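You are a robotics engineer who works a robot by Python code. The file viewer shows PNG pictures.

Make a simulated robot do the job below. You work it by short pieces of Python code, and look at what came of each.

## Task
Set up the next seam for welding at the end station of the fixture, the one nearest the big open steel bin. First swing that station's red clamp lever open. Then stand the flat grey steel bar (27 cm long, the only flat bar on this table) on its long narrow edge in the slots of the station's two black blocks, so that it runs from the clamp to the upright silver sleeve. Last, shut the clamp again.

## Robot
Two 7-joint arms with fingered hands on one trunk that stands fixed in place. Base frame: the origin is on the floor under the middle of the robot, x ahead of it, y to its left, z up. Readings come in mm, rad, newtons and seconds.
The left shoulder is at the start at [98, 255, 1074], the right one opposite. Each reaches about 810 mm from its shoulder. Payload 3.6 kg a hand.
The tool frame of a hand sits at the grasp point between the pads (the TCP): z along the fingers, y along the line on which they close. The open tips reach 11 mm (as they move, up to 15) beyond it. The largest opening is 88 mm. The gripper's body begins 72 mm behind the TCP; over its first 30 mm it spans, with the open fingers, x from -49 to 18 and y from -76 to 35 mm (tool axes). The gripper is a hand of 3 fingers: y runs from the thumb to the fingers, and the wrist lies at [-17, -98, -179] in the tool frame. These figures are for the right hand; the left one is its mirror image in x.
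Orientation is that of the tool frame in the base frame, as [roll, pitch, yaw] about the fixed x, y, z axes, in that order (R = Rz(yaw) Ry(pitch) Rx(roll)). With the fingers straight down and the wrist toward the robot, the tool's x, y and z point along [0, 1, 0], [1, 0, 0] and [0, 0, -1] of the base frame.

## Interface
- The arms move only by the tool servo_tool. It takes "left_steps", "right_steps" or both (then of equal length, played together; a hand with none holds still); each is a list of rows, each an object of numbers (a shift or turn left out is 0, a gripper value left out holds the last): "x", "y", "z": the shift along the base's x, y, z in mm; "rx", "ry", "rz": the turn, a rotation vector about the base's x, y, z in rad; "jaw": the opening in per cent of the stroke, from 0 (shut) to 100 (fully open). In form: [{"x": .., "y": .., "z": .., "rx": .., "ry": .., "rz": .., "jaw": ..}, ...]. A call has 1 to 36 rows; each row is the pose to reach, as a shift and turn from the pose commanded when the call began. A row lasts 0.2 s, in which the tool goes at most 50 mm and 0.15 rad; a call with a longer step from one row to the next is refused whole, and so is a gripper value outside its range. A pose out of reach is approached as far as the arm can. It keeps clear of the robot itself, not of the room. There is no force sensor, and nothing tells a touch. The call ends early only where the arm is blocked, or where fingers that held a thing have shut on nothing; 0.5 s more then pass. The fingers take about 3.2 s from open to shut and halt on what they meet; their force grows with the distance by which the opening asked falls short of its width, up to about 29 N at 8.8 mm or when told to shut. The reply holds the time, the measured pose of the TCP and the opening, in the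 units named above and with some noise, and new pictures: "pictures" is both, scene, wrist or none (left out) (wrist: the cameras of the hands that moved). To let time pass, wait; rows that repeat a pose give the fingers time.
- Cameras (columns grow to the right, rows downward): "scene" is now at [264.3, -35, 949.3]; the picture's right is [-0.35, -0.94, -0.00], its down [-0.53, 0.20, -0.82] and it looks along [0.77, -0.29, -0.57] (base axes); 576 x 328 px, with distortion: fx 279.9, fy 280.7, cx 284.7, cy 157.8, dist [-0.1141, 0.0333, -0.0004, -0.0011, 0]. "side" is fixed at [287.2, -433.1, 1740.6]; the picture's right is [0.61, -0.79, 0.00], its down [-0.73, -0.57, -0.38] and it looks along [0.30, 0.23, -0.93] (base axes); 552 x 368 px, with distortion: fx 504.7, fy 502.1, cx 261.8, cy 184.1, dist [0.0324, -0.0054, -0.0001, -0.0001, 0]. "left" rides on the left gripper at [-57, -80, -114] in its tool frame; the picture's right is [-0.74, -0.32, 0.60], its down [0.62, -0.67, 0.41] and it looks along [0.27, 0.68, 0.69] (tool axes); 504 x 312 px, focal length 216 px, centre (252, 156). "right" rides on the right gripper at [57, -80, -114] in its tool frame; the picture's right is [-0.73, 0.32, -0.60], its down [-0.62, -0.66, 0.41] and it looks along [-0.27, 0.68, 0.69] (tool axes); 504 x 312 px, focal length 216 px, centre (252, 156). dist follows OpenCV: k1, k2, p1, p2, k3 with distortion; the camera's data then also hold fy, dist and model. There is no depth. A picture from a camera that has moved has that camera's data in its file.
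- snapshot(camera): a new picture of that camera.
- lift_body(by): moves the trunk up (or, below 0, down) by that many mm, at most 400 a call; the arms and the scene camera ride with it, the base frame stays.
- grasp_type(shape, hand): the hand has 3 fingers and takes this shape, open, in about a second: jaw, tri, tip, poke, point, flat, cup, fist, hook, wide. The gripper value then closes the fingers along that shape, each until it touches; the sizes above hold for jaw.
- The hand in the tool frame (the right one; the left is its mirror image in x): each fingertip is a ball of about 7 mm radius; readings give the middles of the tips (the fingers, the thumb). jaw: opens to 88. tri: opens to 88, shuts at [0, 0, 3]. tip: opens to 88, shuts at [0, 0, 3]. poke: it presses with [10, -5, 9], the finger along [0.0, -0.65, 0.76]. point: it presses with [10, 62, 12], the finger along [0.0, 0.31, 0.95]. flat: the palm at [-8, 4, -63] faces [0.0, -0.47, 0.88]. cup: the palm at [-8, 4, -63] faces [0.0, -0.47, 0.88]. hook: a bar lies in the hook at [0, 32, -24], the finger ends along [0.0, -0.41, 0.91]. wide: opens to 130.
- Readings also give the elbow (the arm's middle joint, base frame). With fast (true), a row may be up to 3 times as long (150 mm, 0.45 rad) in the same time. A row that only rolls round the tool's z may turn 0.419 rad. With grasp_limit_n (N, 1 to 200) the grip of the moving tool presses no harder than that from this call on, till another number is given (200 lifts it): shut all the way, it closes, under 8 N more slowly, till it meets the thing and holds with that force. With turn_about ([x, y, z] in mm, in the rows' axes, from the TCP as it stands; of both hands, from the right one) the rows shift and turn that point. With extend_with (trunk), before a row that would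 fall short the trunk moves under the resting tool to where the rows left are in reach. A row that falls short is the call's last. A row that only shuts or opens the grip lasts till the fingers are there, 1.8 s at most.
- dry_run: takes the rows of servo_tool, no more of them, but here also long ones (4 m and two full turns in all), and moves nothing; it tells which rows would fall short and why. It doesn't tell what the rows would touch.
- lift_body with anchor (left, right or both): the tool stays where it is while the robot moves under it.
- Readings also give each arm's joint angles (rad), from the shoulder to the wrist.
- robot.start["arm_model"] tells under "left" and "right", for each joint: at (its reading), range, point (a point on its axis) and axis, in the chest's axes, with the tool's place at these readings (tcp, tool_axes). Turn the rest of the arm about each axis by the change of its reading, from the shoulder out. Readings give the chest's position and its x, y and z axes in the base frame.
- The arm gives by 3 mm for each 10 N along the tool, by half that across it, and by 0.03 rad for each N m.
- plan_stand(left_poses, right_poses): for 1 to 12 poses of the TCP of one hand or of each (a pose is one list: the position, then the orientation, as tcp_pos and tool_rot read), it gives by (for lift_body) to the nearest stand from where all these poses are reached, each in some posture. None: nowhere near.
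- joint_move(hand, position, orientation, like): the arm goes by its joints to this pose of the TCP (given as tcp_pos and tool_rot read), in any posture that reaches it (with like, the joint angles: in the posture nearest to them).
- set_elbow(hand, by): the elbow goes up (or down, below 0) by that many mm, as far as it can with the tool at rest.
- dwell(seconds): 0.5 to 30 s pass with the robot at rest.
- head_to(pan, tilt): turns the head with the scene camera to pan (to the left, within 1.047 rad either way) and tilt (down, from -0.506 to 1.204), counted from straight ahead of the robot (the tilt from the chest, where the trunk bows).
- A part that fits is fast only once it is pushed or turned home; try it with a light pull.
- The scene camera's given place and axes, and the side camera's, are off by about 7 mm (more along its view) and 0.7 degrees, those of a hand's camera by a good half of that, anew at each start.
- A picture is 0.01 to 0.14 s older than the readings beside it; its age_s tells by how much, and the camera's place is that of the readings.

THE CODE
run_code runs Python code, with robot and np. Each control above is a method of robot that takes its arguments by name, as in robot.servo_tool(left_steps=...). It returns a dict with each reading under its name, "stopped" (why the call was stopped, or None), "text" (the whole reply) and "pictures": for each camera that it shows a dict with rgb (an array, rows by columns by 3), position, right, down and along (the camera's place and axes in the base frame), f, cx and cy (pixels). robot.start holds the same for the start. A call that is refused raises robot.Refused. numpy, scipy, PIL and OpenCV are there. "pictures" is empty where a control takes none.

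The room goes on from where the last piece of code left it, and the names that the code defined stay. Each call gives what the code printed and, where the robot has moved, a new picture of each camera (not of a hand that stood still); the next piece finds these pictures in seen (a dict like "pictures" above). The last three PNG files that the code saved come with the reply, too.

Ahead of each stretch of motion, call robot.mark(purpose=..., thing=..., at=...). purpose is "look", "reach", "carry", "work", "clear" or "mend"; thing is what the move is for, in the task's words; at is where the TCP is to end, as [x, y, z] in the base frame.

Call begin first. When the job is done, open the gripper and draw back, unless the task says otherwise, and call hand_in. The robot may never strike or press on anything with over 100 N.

Request:
begin()

```text
The code runs in /workdir/runs/start0.
clock: 0.0
left_tcp_pos: [474.0, -48.8, 1184.9]
left_tool_rot: [-3.139, 0.001, 1.57]
left_gripper_width: 87.5
left_shape: jaw
left_fingertips: [[-9.5, 50.8, 2.6], [10.2, 51.6, 2.9], [0.5, -50.1, 1.1]]
left_joint angles: [2.224, -0.024, -1.086, 1.433, 1.278, -2.016, 1.34]
left_elbow: [374.7, 220.7, 1221.9]
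right_tcp_pos: [351.1, -469.3, 1057.7]
right_tool_rot: [3.141, -0.001, 1.571]
right_gripper_width: 87.8
right_shape: jaw
right_fingertips: [[10.5, 51.2, 2.5], [-10.1, 51.1, 3.0], [0.0, -50.9, 1.0]]
right_joint angles: [0.033, 1.265, 1.119, 2.211, 1.564, -1.915, 0.384]
right_elbow: [98.7, -559.4, 1004.5]
trunk travel left (down, up): [-219.0, 538.0]
chest position: [82.1, -1.1, 1076.9]
chest axes: [[0.9782, -0.0001, -0.2075], [0.0004, 1.0, 0.0015], [0.2075, -0.0016, 0.9782]]
head pan, tilt: [-0.36, 0.599]
at 0 s; pictures: scene, right, left, side
```

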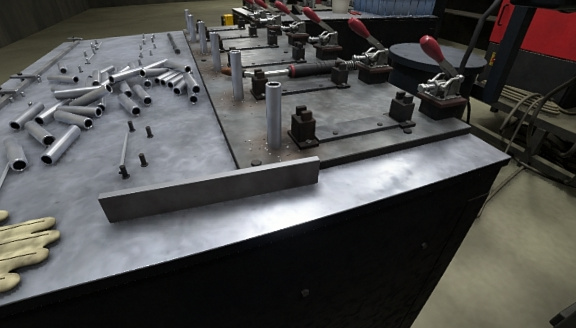

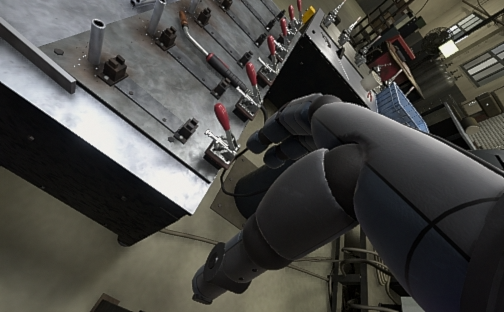

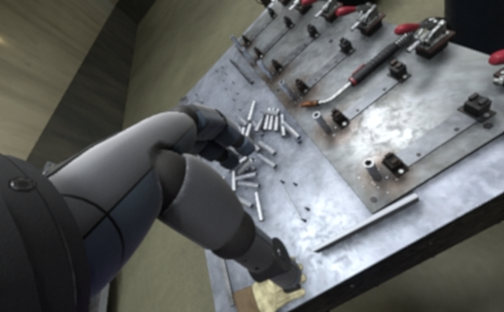

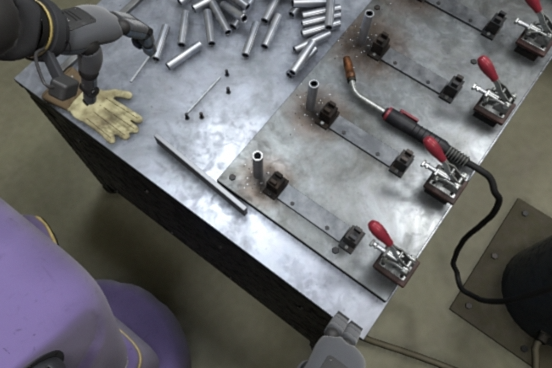

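```python
import cv2, json
from PIL import Image
S=robot.start
print(S.keys())
for k,v in S.items():
    if k not in('pictures',): print(k, v)
for k,p in S['pictures'].items():
    print(k,{a:(b if a!='rgb' else b.shape) for a,b in p.items()})
def up(p,name,box=None,s=3):
    im=p['rgb'] if isinstance(p,dict) else p
    if box is not None: im=im[box[1]:box[3],box[0]:box[2]]
    im=cv2.resize(np.ascontiguousarray(im).astype(np.uint8),None,fx=s,fy=s,interpolation=cv2.INTER_CUBIC)
    Image.fromarray(im).save(name)
P0=S['pictures']
up(P0['scene'],'a.png',s=3); up(P0['side'],'b.png',s=3); up(P0['right'],'c.png',s=3)
```

```text
dict_keys(['stopped', 'text', 'clock', 'left_tcp_pos', 'left_tool_rot', 'left_gripper_width', 'left_shape', 'left_fingertips', 'left_joint angles', 'left_elbow', 'right_tcp_pos', 'right_tool_rot', 'right_gripper_width', 'right_shape', 'right_fingertips', 'right_joint angles', 'right_elbow', 'trunk travel left (down, up)', 'chest position', 'chest axes', 'head pan, tilt', 'pictures', 'arm_model'])
stopped None
text clock: 0.0
left_tcp_pos: [474.0, -48.8, 1184.9]
left_tool_rot: [-3.139, 0.001, 1.57]
left_gripper_width: 87.5
left_shape: jaw
left_fingertips: [[-9.5, 50.8, 2.6], [10.2, 51.6, 2.9], [0.5, -50.1, 1.1]]
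left_joint angles: [2.224, -0.024, -1.086, 1.433, 1.278, -2.016, 1.34]
left_elbow: [374.7, 220.7, 1221.9]
right_tcp_pos: [351.1, -469.3, 1057.7]
right_tool_rot: [3.141, -0.001, 1.571]
right_gripper_width: 87.8
right_shape: jaw
right_fingertips: [[10.5, 51.2, 2.5], [-10.1, 51.1, 3.0], [0.0, -50.9, 1.0]]
right_joint angles: [0.033, 1.265, 1.119, 2.211, 1.564, -1.915, 0.384]
right_elbow: [98.7, -559.4, 1004.5]
trunk travel left (down, up): [-219.0, 538.0]
chest position: [82.1, -1.1, 1076.9]
chest axes: [[0.9782, -0.0001, -0.2075], [0.0004, 1.0, 0.0015], [0.2075, -0.0016, 0.9782]]
head pan, tilt: [-0.36, 0.599]
clock 0.0
left_tcp_pos [474.0, -48.8, 1184.9]
left_tool_rot [-3.139, 0.001, 1.57]
left_gripper_width 87.5
left_shape jaw
left_fingertips [[-9.5, 50.8, 2.6], [10.2, 51.6, 2.9], [0.5, -50.1, 1.1]]
left_joint angles [2.224, -0.024, -1.086, 1.433, 1.278, -2.016, 1.34]
left_elbow [374.7, 220.7, 1221.9]
right_tcp_pos [351.1, -469.3, 1057.7]
right_tool_rot [3.141, -0.001, 1.571]
right_gripper_width 87.8
right_shape jaw
right_fingertips [[10.5, 51.2, 2.5], [-10.1, 51.1, 3.0], [0.0, -50.9, 1.0]]
right_joint angles [0.033, 1.265, 1.119, 2.211, 1.564, -1.915, 0.384]
right_elbow [98.7, -559.4, 1004.5]
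trunk travel left (down, up) [-219.0, 538.0]
chest position [82.1, -1.1, 1076.9]
chest axes [[0.9782, -0.0001, -0.2075], [0.0004, 1.0, 0.0015], [0.2075, -0.0016, 0.9782]]
head pan, tilt [-0.36, 0.599]
arm_model {'left': {'at': [2.22407, -0.02496, -1.0849, 1.43257, 1.2781, -2.01516, 1.34059], 'range': [[-1.15192, 2.96706], [-0.40143, 2.56563], [-2.56563, 2.56563], [0.03491, 2.51327], [-2.86234, 2.86234], [-2.00713, 2.00713], [-3.00197, 3.00197]], 'point': [[16.4, 188.2, 0.1], [16.4, 256.3, 0.0], [90.5, 254.0, 57.1], [254.6, 222.9, 200.8], [261.1, 144.8, 257.4], [223.7, -27.2, 343.3], [265.3, -27.3, 307.3]], 'axis': [[-0.0003, -1.0, 0.0015], [-0.6105, 0.0014, 0.792], [-0.7918, 0.0243, -0.6103], [0.5304, -0.4681, -0.7068], [0.1908, 0.8783, -0.4384], [-0.6378, -0.2286, -0.7355], [-0.7558, 0.0016, 0.6548]], 'slides': [False, False, False, False, False, False, False], 'tcp': [356.8, -44.3, 188.8], 'tool_axes': [[0.0009, 1.0, -0.0014], [0.9778, -0.0006, 0.2095], [0.2095, -0.0015, -0.9778]]}, 'right': {'at': [0.03368, 1.26519, 1.11928, 2.21203, 1.56434, -1.91428, 0.38327], 'range': [[-1.15192, 2.96706], [-0.40143, 2.56563], [-2.56563, 2.56563], [0.03491, 2.51327], [-2.86234, 2.86234], [-2.00713, 2.00713], [-3.00197, 3.00197]], 'point': [[16.2, -184.9, 0.6], [16.2, -253.0, 0.7], [17.2, -342.3, -27.3], [31.4, -558.5, -67.1], [67.9, -552.8, 22.2], [130.1, -483.3, 194.4], [171.7, -483.5, 158.4]], 'axis': [[-0.0003, -1.0, 0.0015], [-0.9993, 0.0003, -0.0369], [0.0108, -0.9541, -0.2992], [-0.9146, -0.1304, 0.3827], [0.3175, 0.3547, 0.8794], [0.2445, -0.9267, 0.2855], [0.7558, -0.0024, -0.6548]], 'slides': [False, False, False, False, False, False, False], 'tcp': [263.3, -467.1, 39.9], 'tool_axes': [[0.0005, 1.0, -0.0031], [0.9778, 0.0002, 0.2095], [0.2095, -0.0031, -0.9778]]}}
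scene {'position': array([264.3, -35. , 949.3]), 'right': array([-3.516e-01, -9.362e-01, -3.000e-04]), 'down': array([-0.53  ,  0.1993, -0.8243]), 'along': array([ 0.7717, -0.2896, -0.5662]), 'f': 279.9, 'cx': 284.7, 'cy': 157.8, 'fy': 280.7, 'dist': array([-0.1141,  0.0333, -0.0004, -0.0011,  0.    ]), 'model': 'radial', 'age_s': 0.125, 'rgb': (328, 576, 3)}
right {'position': array([ 270.2, -413.7, 1171.6]), 'right': array([ 0.3188, -0.7357,  0.5977]), 'down': array([-0.666 , -0.6225, -0.4111]), 'along': array([ 0.6744, -0.267 , -0.6883]), 'f': 216.0, 'cx': 252.0, 'cy': 156.0, 'age_s': 0.107, 'rgb': (312, 504, 3)}
left {'position': array([ 396. , -104.8, 1300.1]), 'right': array([-0.3188, -0.7337, -0.6   ]), 'down': array([-0.6656,  0.624 , -0.4094]), 'along': array([ 0.6748,  0.2688, -0.6873]), 'f': 216.0, 'cx': 252.0, 'cy': 156.0, 'age_s': 0.125, 'rgb': (312, 504, 3)}
side {'position': array([ 287.2, -433.1, 1740.6]), 'right': array([ 0.6117, -0.7911,  0.    ]), 'down': array([-0.7331, -0.5669, -0.3759]), 'along': array([ 0.2974,  0.2299, -0.9267]), 'f': 504.7, 'cx': 261.8, 'cy': 184.1, 'fy': 502.1, 'dist': array([ 0.0324, -0.0054, -0.0001, -0.0001,  0.    ]), 'model': 'radial', 'age_s': 0.131, 'rgb': (368, 552, 3)}
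at 0 s; pictures: a.png, b.png, c.png
```

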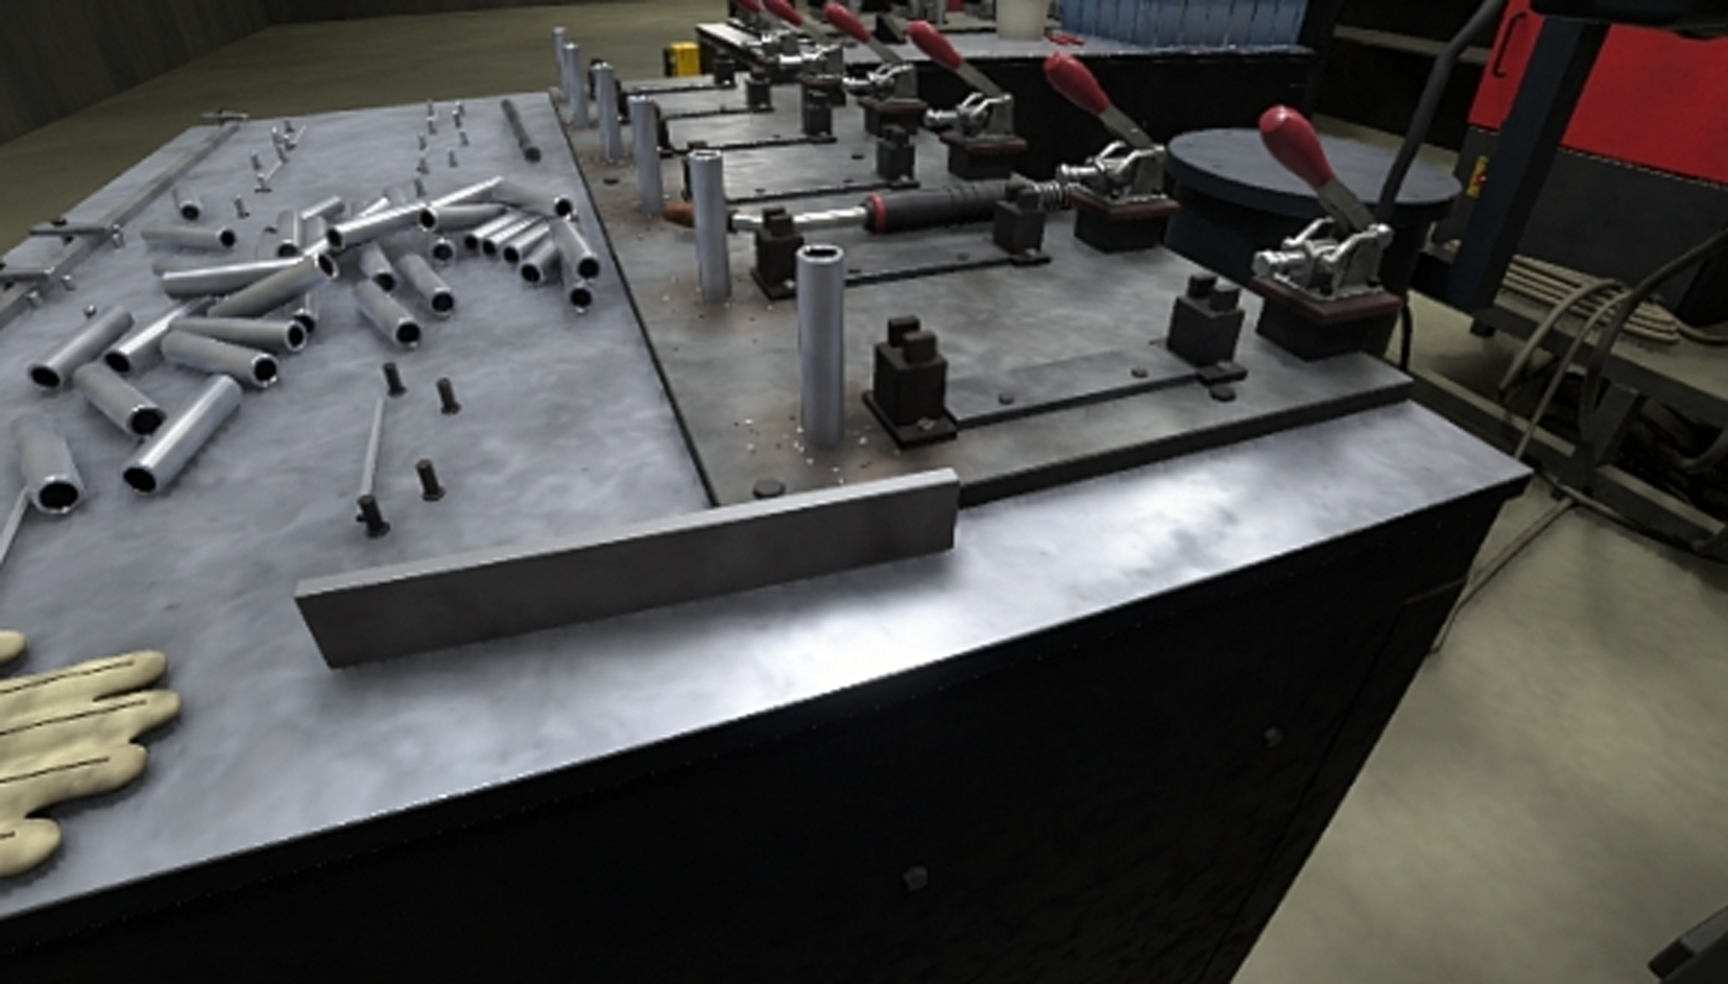

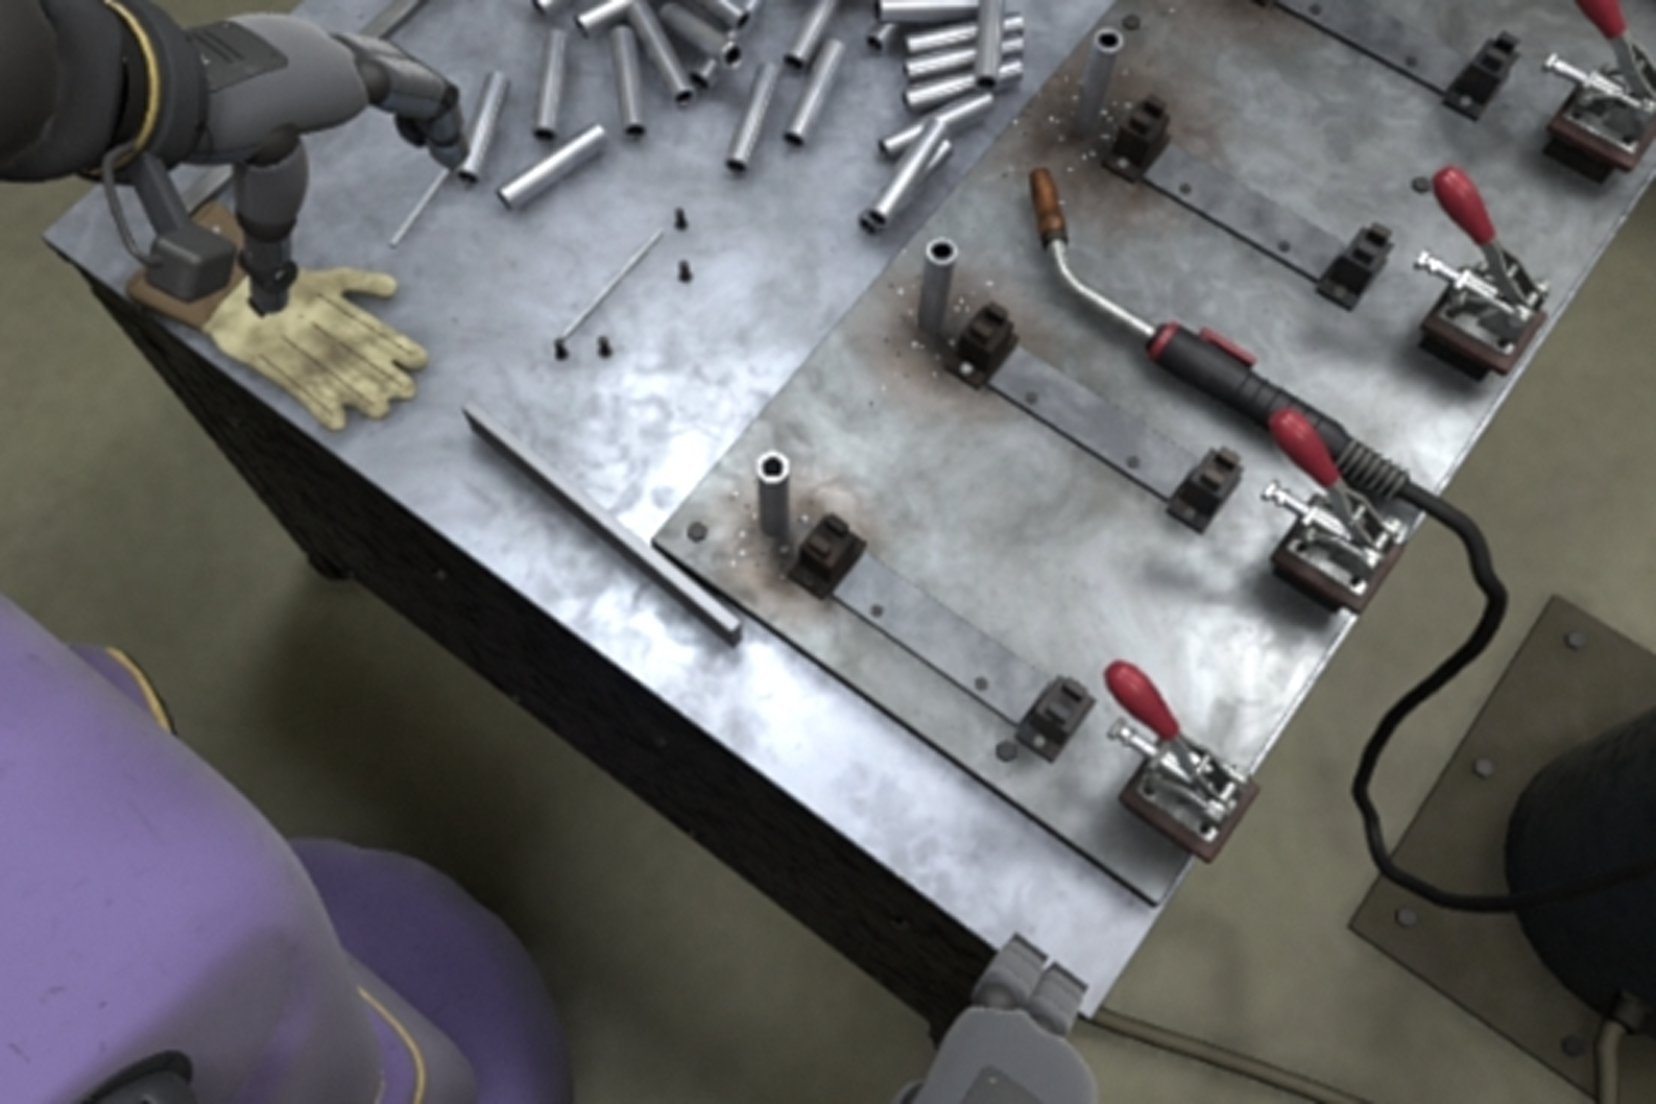

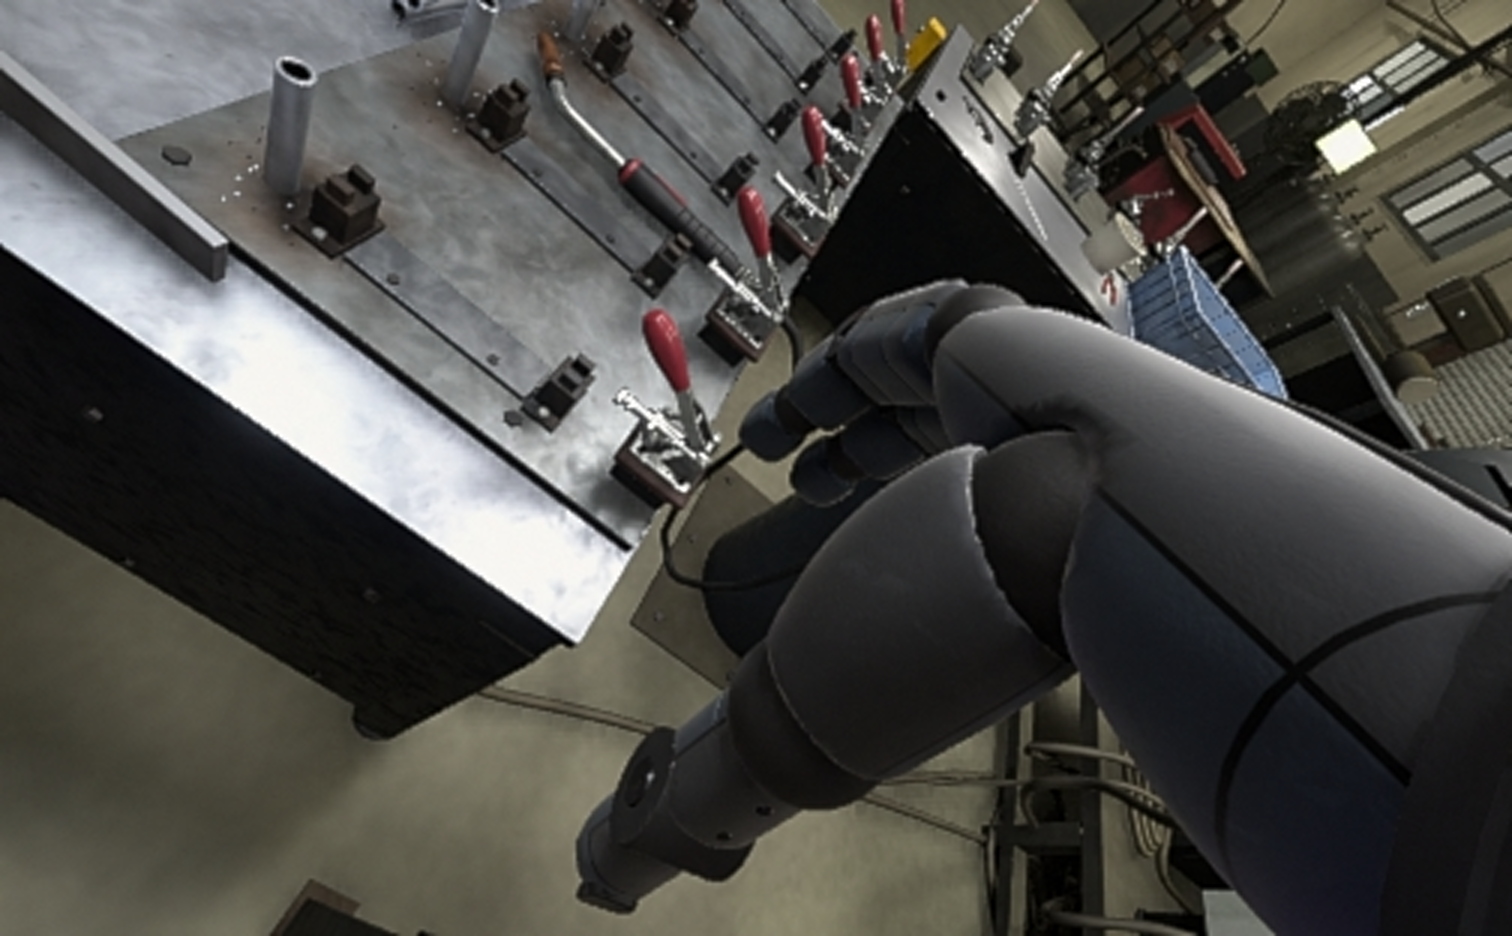

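```python
def snap(cam,n=6):
    ims=[];p=None
    for i in range(n):
        r=robot.snapshot(camera=cam); p=r['pictures'][cam]; ims.append(p['rgb'].astype(np.float32))
    q=dict(p); q['rgb']=np.clip(np.mean(ims,0),0,255); q['ims']=ims
    return q
A={c:snap(c) for c in['scene','side','right','left']}
for c in A: print(c,A[c]['position'],A[c]['along'],np.std(A[c]['ims'],0).mean())
def zoom(p,name,box,s=10,gamma=0.75,grid=10,pts=None):
    im=p['rgb'][box[1]:box[3],box[0]:box[2]].astype(np.float32)
    im=cv2.resize(im,None,fx=s,fy=s,interpolation=cv2.INTER_CUBIC)
    im=np.clip(255*(np.clip(im,0,255)/255)**gamma,0,255).astype(np.uint8).copy()
    for u in range((box[0]+grid-1)//grid*grid,box[2],grid):
        x=int((u-box[0]+.5)*s); cv2.line(im,(x,0),(x,10),(255,255,0),1); cv2.putText(im,str(u),(x-12,24),0,0.45,(255,255,0),1)
        for v in range((box[1]+grid-1)//grid*grid,box[3],grid):
            y=int((v-box[1]+.5)*s); cv2.circle(im,(x,y),1,(255,255,0),-1)
    for v in range((box[1]+grid-1)//grid*grid,box[3],grid):
        y=int((v-box[1]+.5)*s); cv2.line(im,(0,y),(10,y),(255,255,0),1); cv2.putText(im,str(v),(12,y+5),0,0.45,(255,255,0),1)
    if pts is not None:
        for q in pts:
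            q=np.atleast_2d(q); xy=[(int(round((a-box[0]+.5)*s)),int(round((b-box[1]+.5)*s))) for a,b in q]
            if len(xy)==1: cv2.drawMarker(im,xy[0],(0,255,0),cv2.MARKER_CROSS,9,1)
            else:
                for a,b in zip(xy[:-1],xy[1:]): cv2.line(im,a,b,(0,255,0),1,cv2.LINE_AA)
    Image.fromarray(im).save(name)
zoom(A['scene'],'a.png',(380,25,490,145))
zoom(A['side'],'b.png',(330,205,435,305))
zoom(A['right'],'c.png',(160,90,260,190))
```

```text
scene [264.3 -35.  949.3] [ 0.7717 -0.2896 -0.5662] 0.6621571
side [ 287.2 -433.1 1740.6] [ 0.2974  0.2299 -0.9267] 0.696058
right [ 270.2 -413.7 1171.6] [ 0.6744 -0.267  -0.6883] 2.8357072
left [ 396.  -104.8 1300.1] [ 0.6748  0.2688 -0.6873] 5.72777
at 0 s; pictures: a.png, b.png, c.png
```

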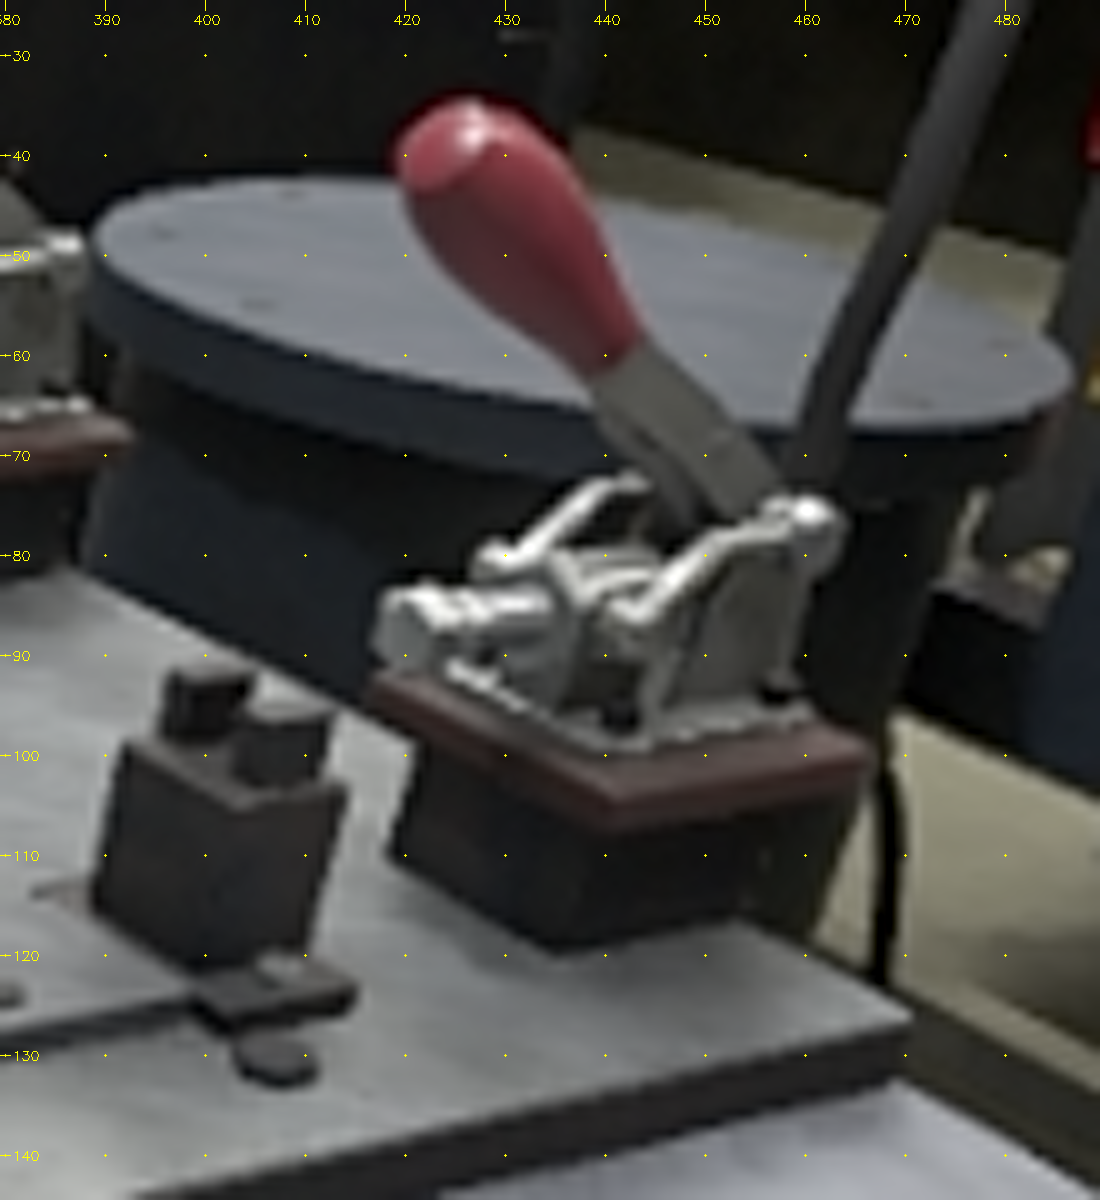

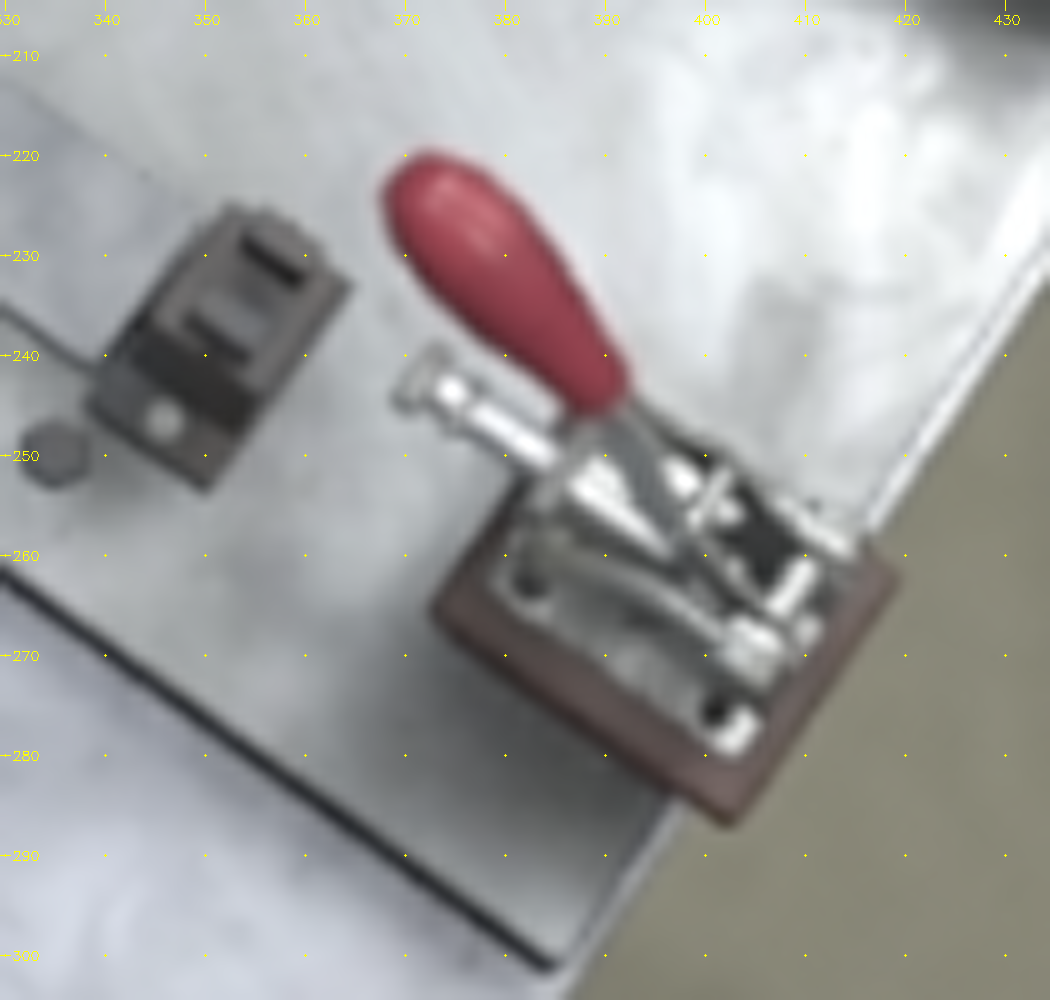

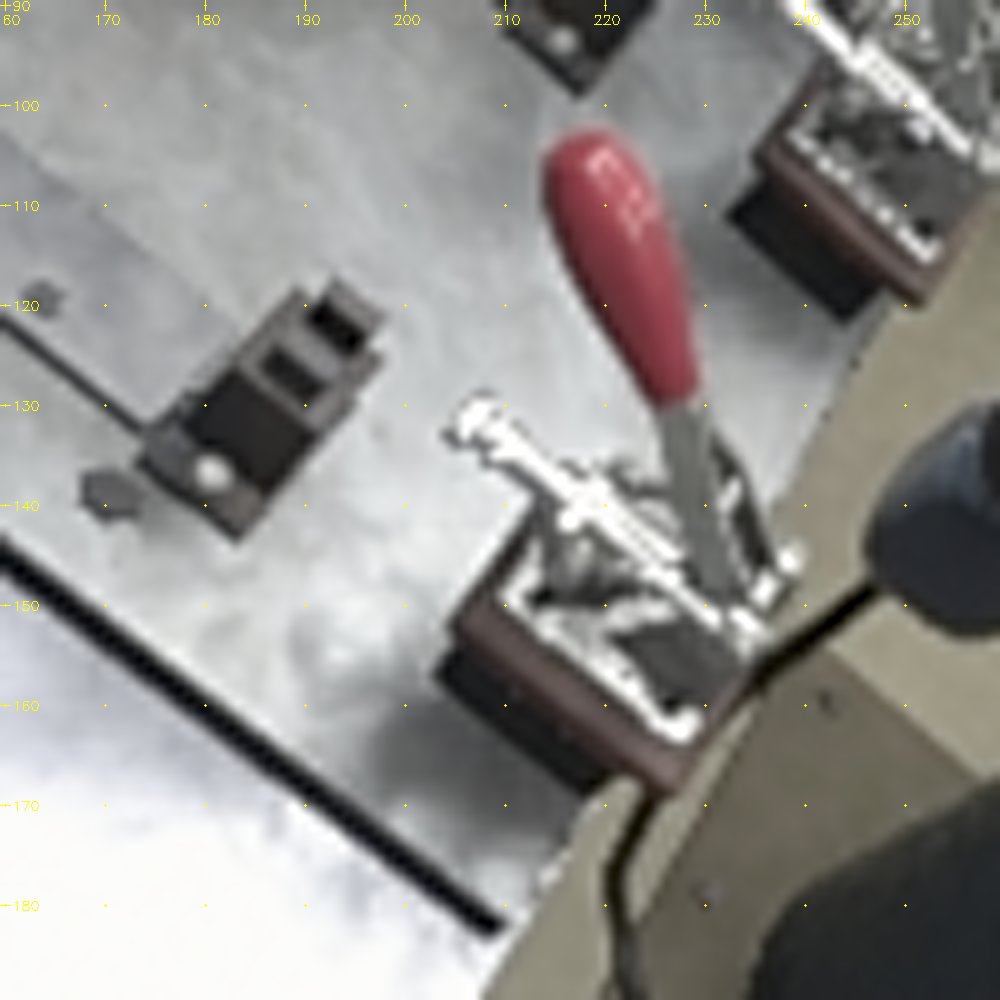

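```python
zoom(A['scene'],'a.png',(230,70,350,195),s=9)
zoom(A['side'],'b.png',(205,135,310,225))
zoom(A['right'],'c.png',(30,10,145,105))
```

```text
at 0 s; pictures: a.png, b.png, c.png
```

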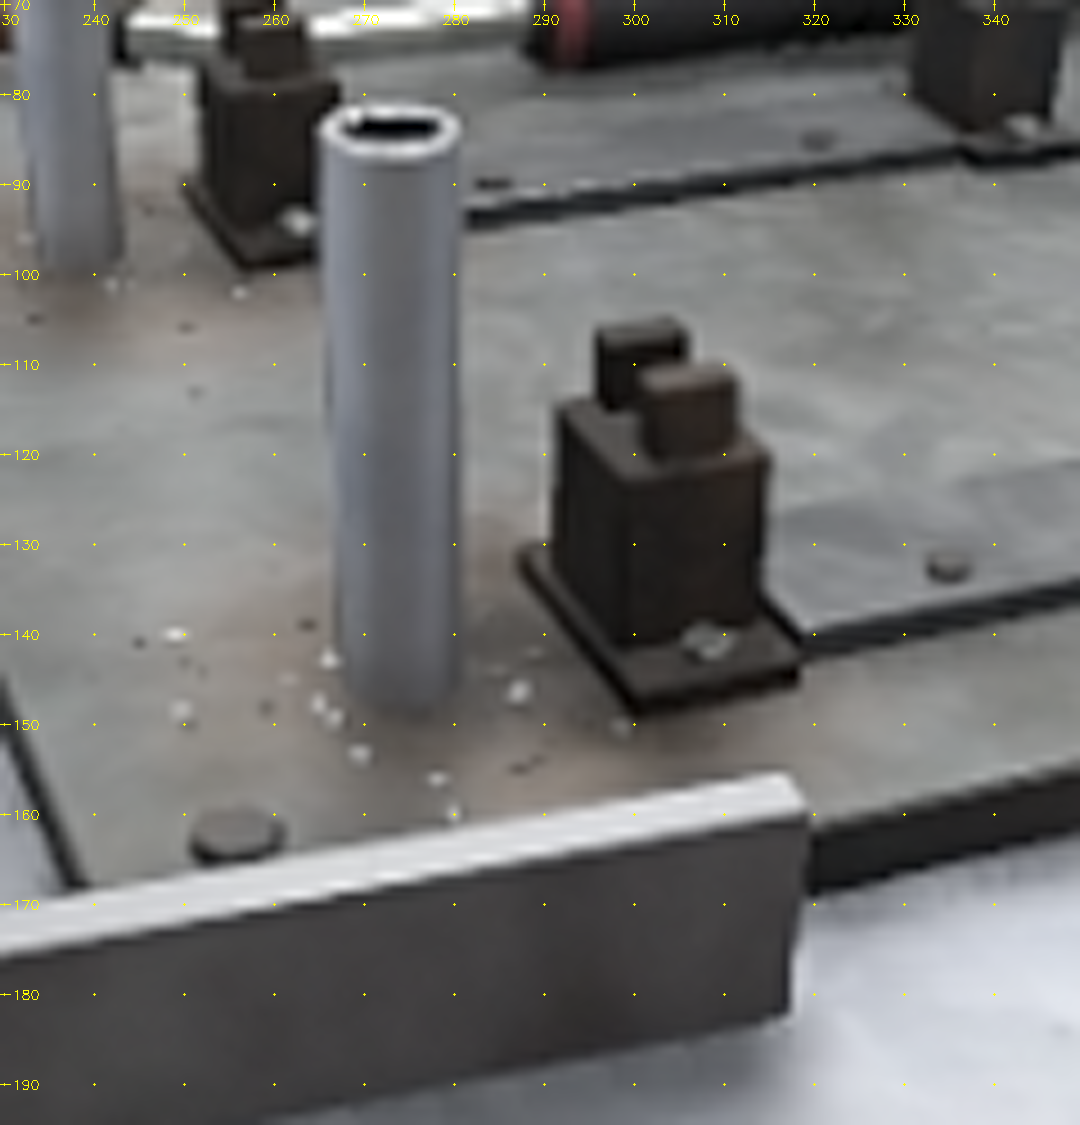

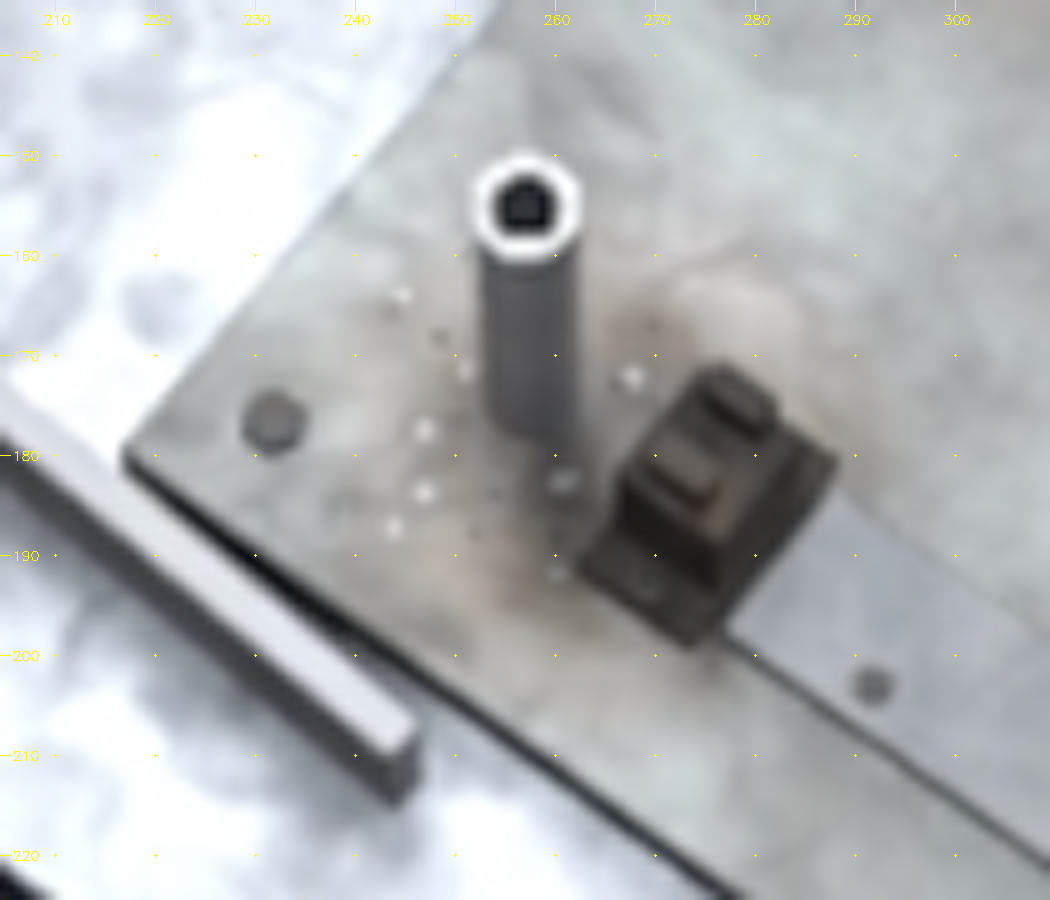

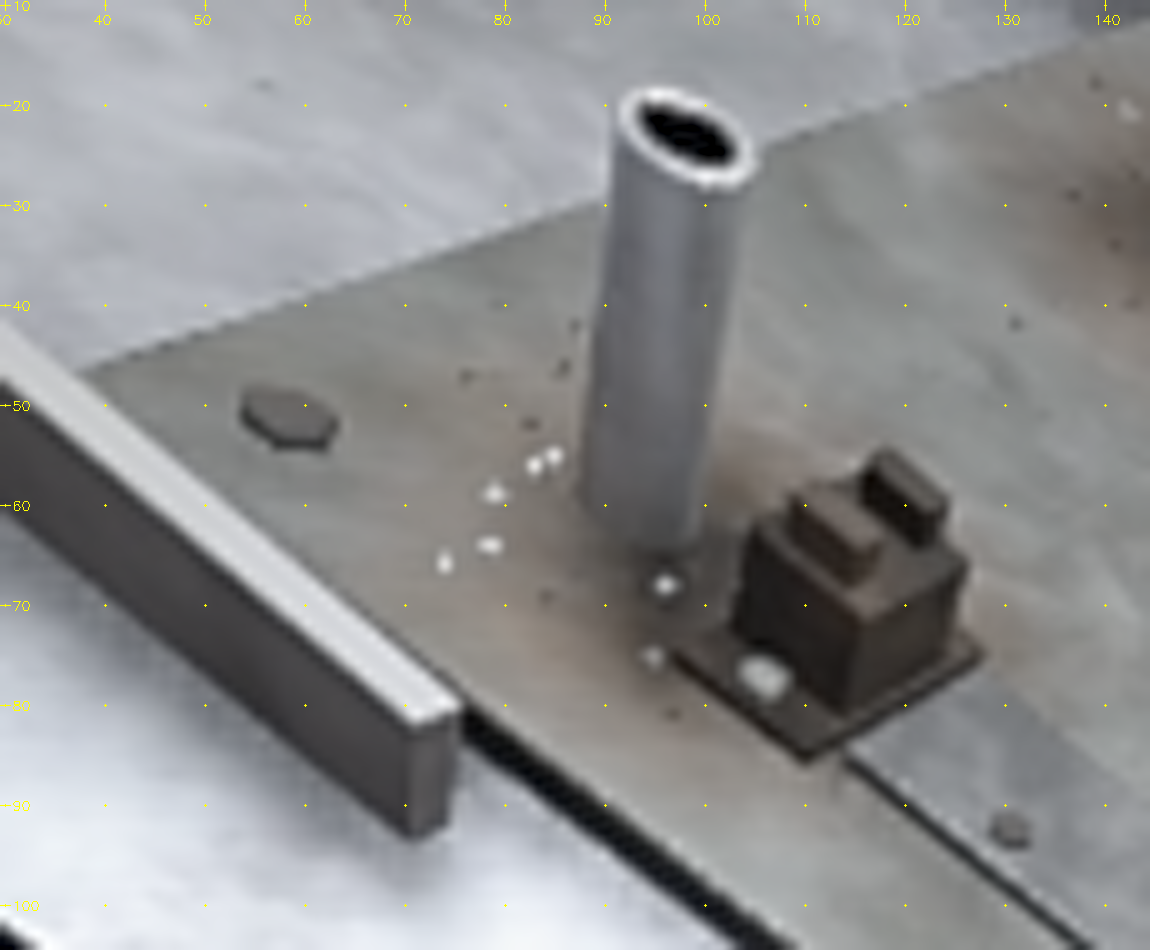

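```python
zoom(A['scene'],'a.png',(85,110,185,235),s=9)
zoom(A['side'],'b.png',(140,60,245,165))
A['left']=snap('left',16)
zoom(A['left'],'c.png',(300,70,504,265),s=6)
```

```text
at 0 s; pictures: a.png, b.png, c.png
```

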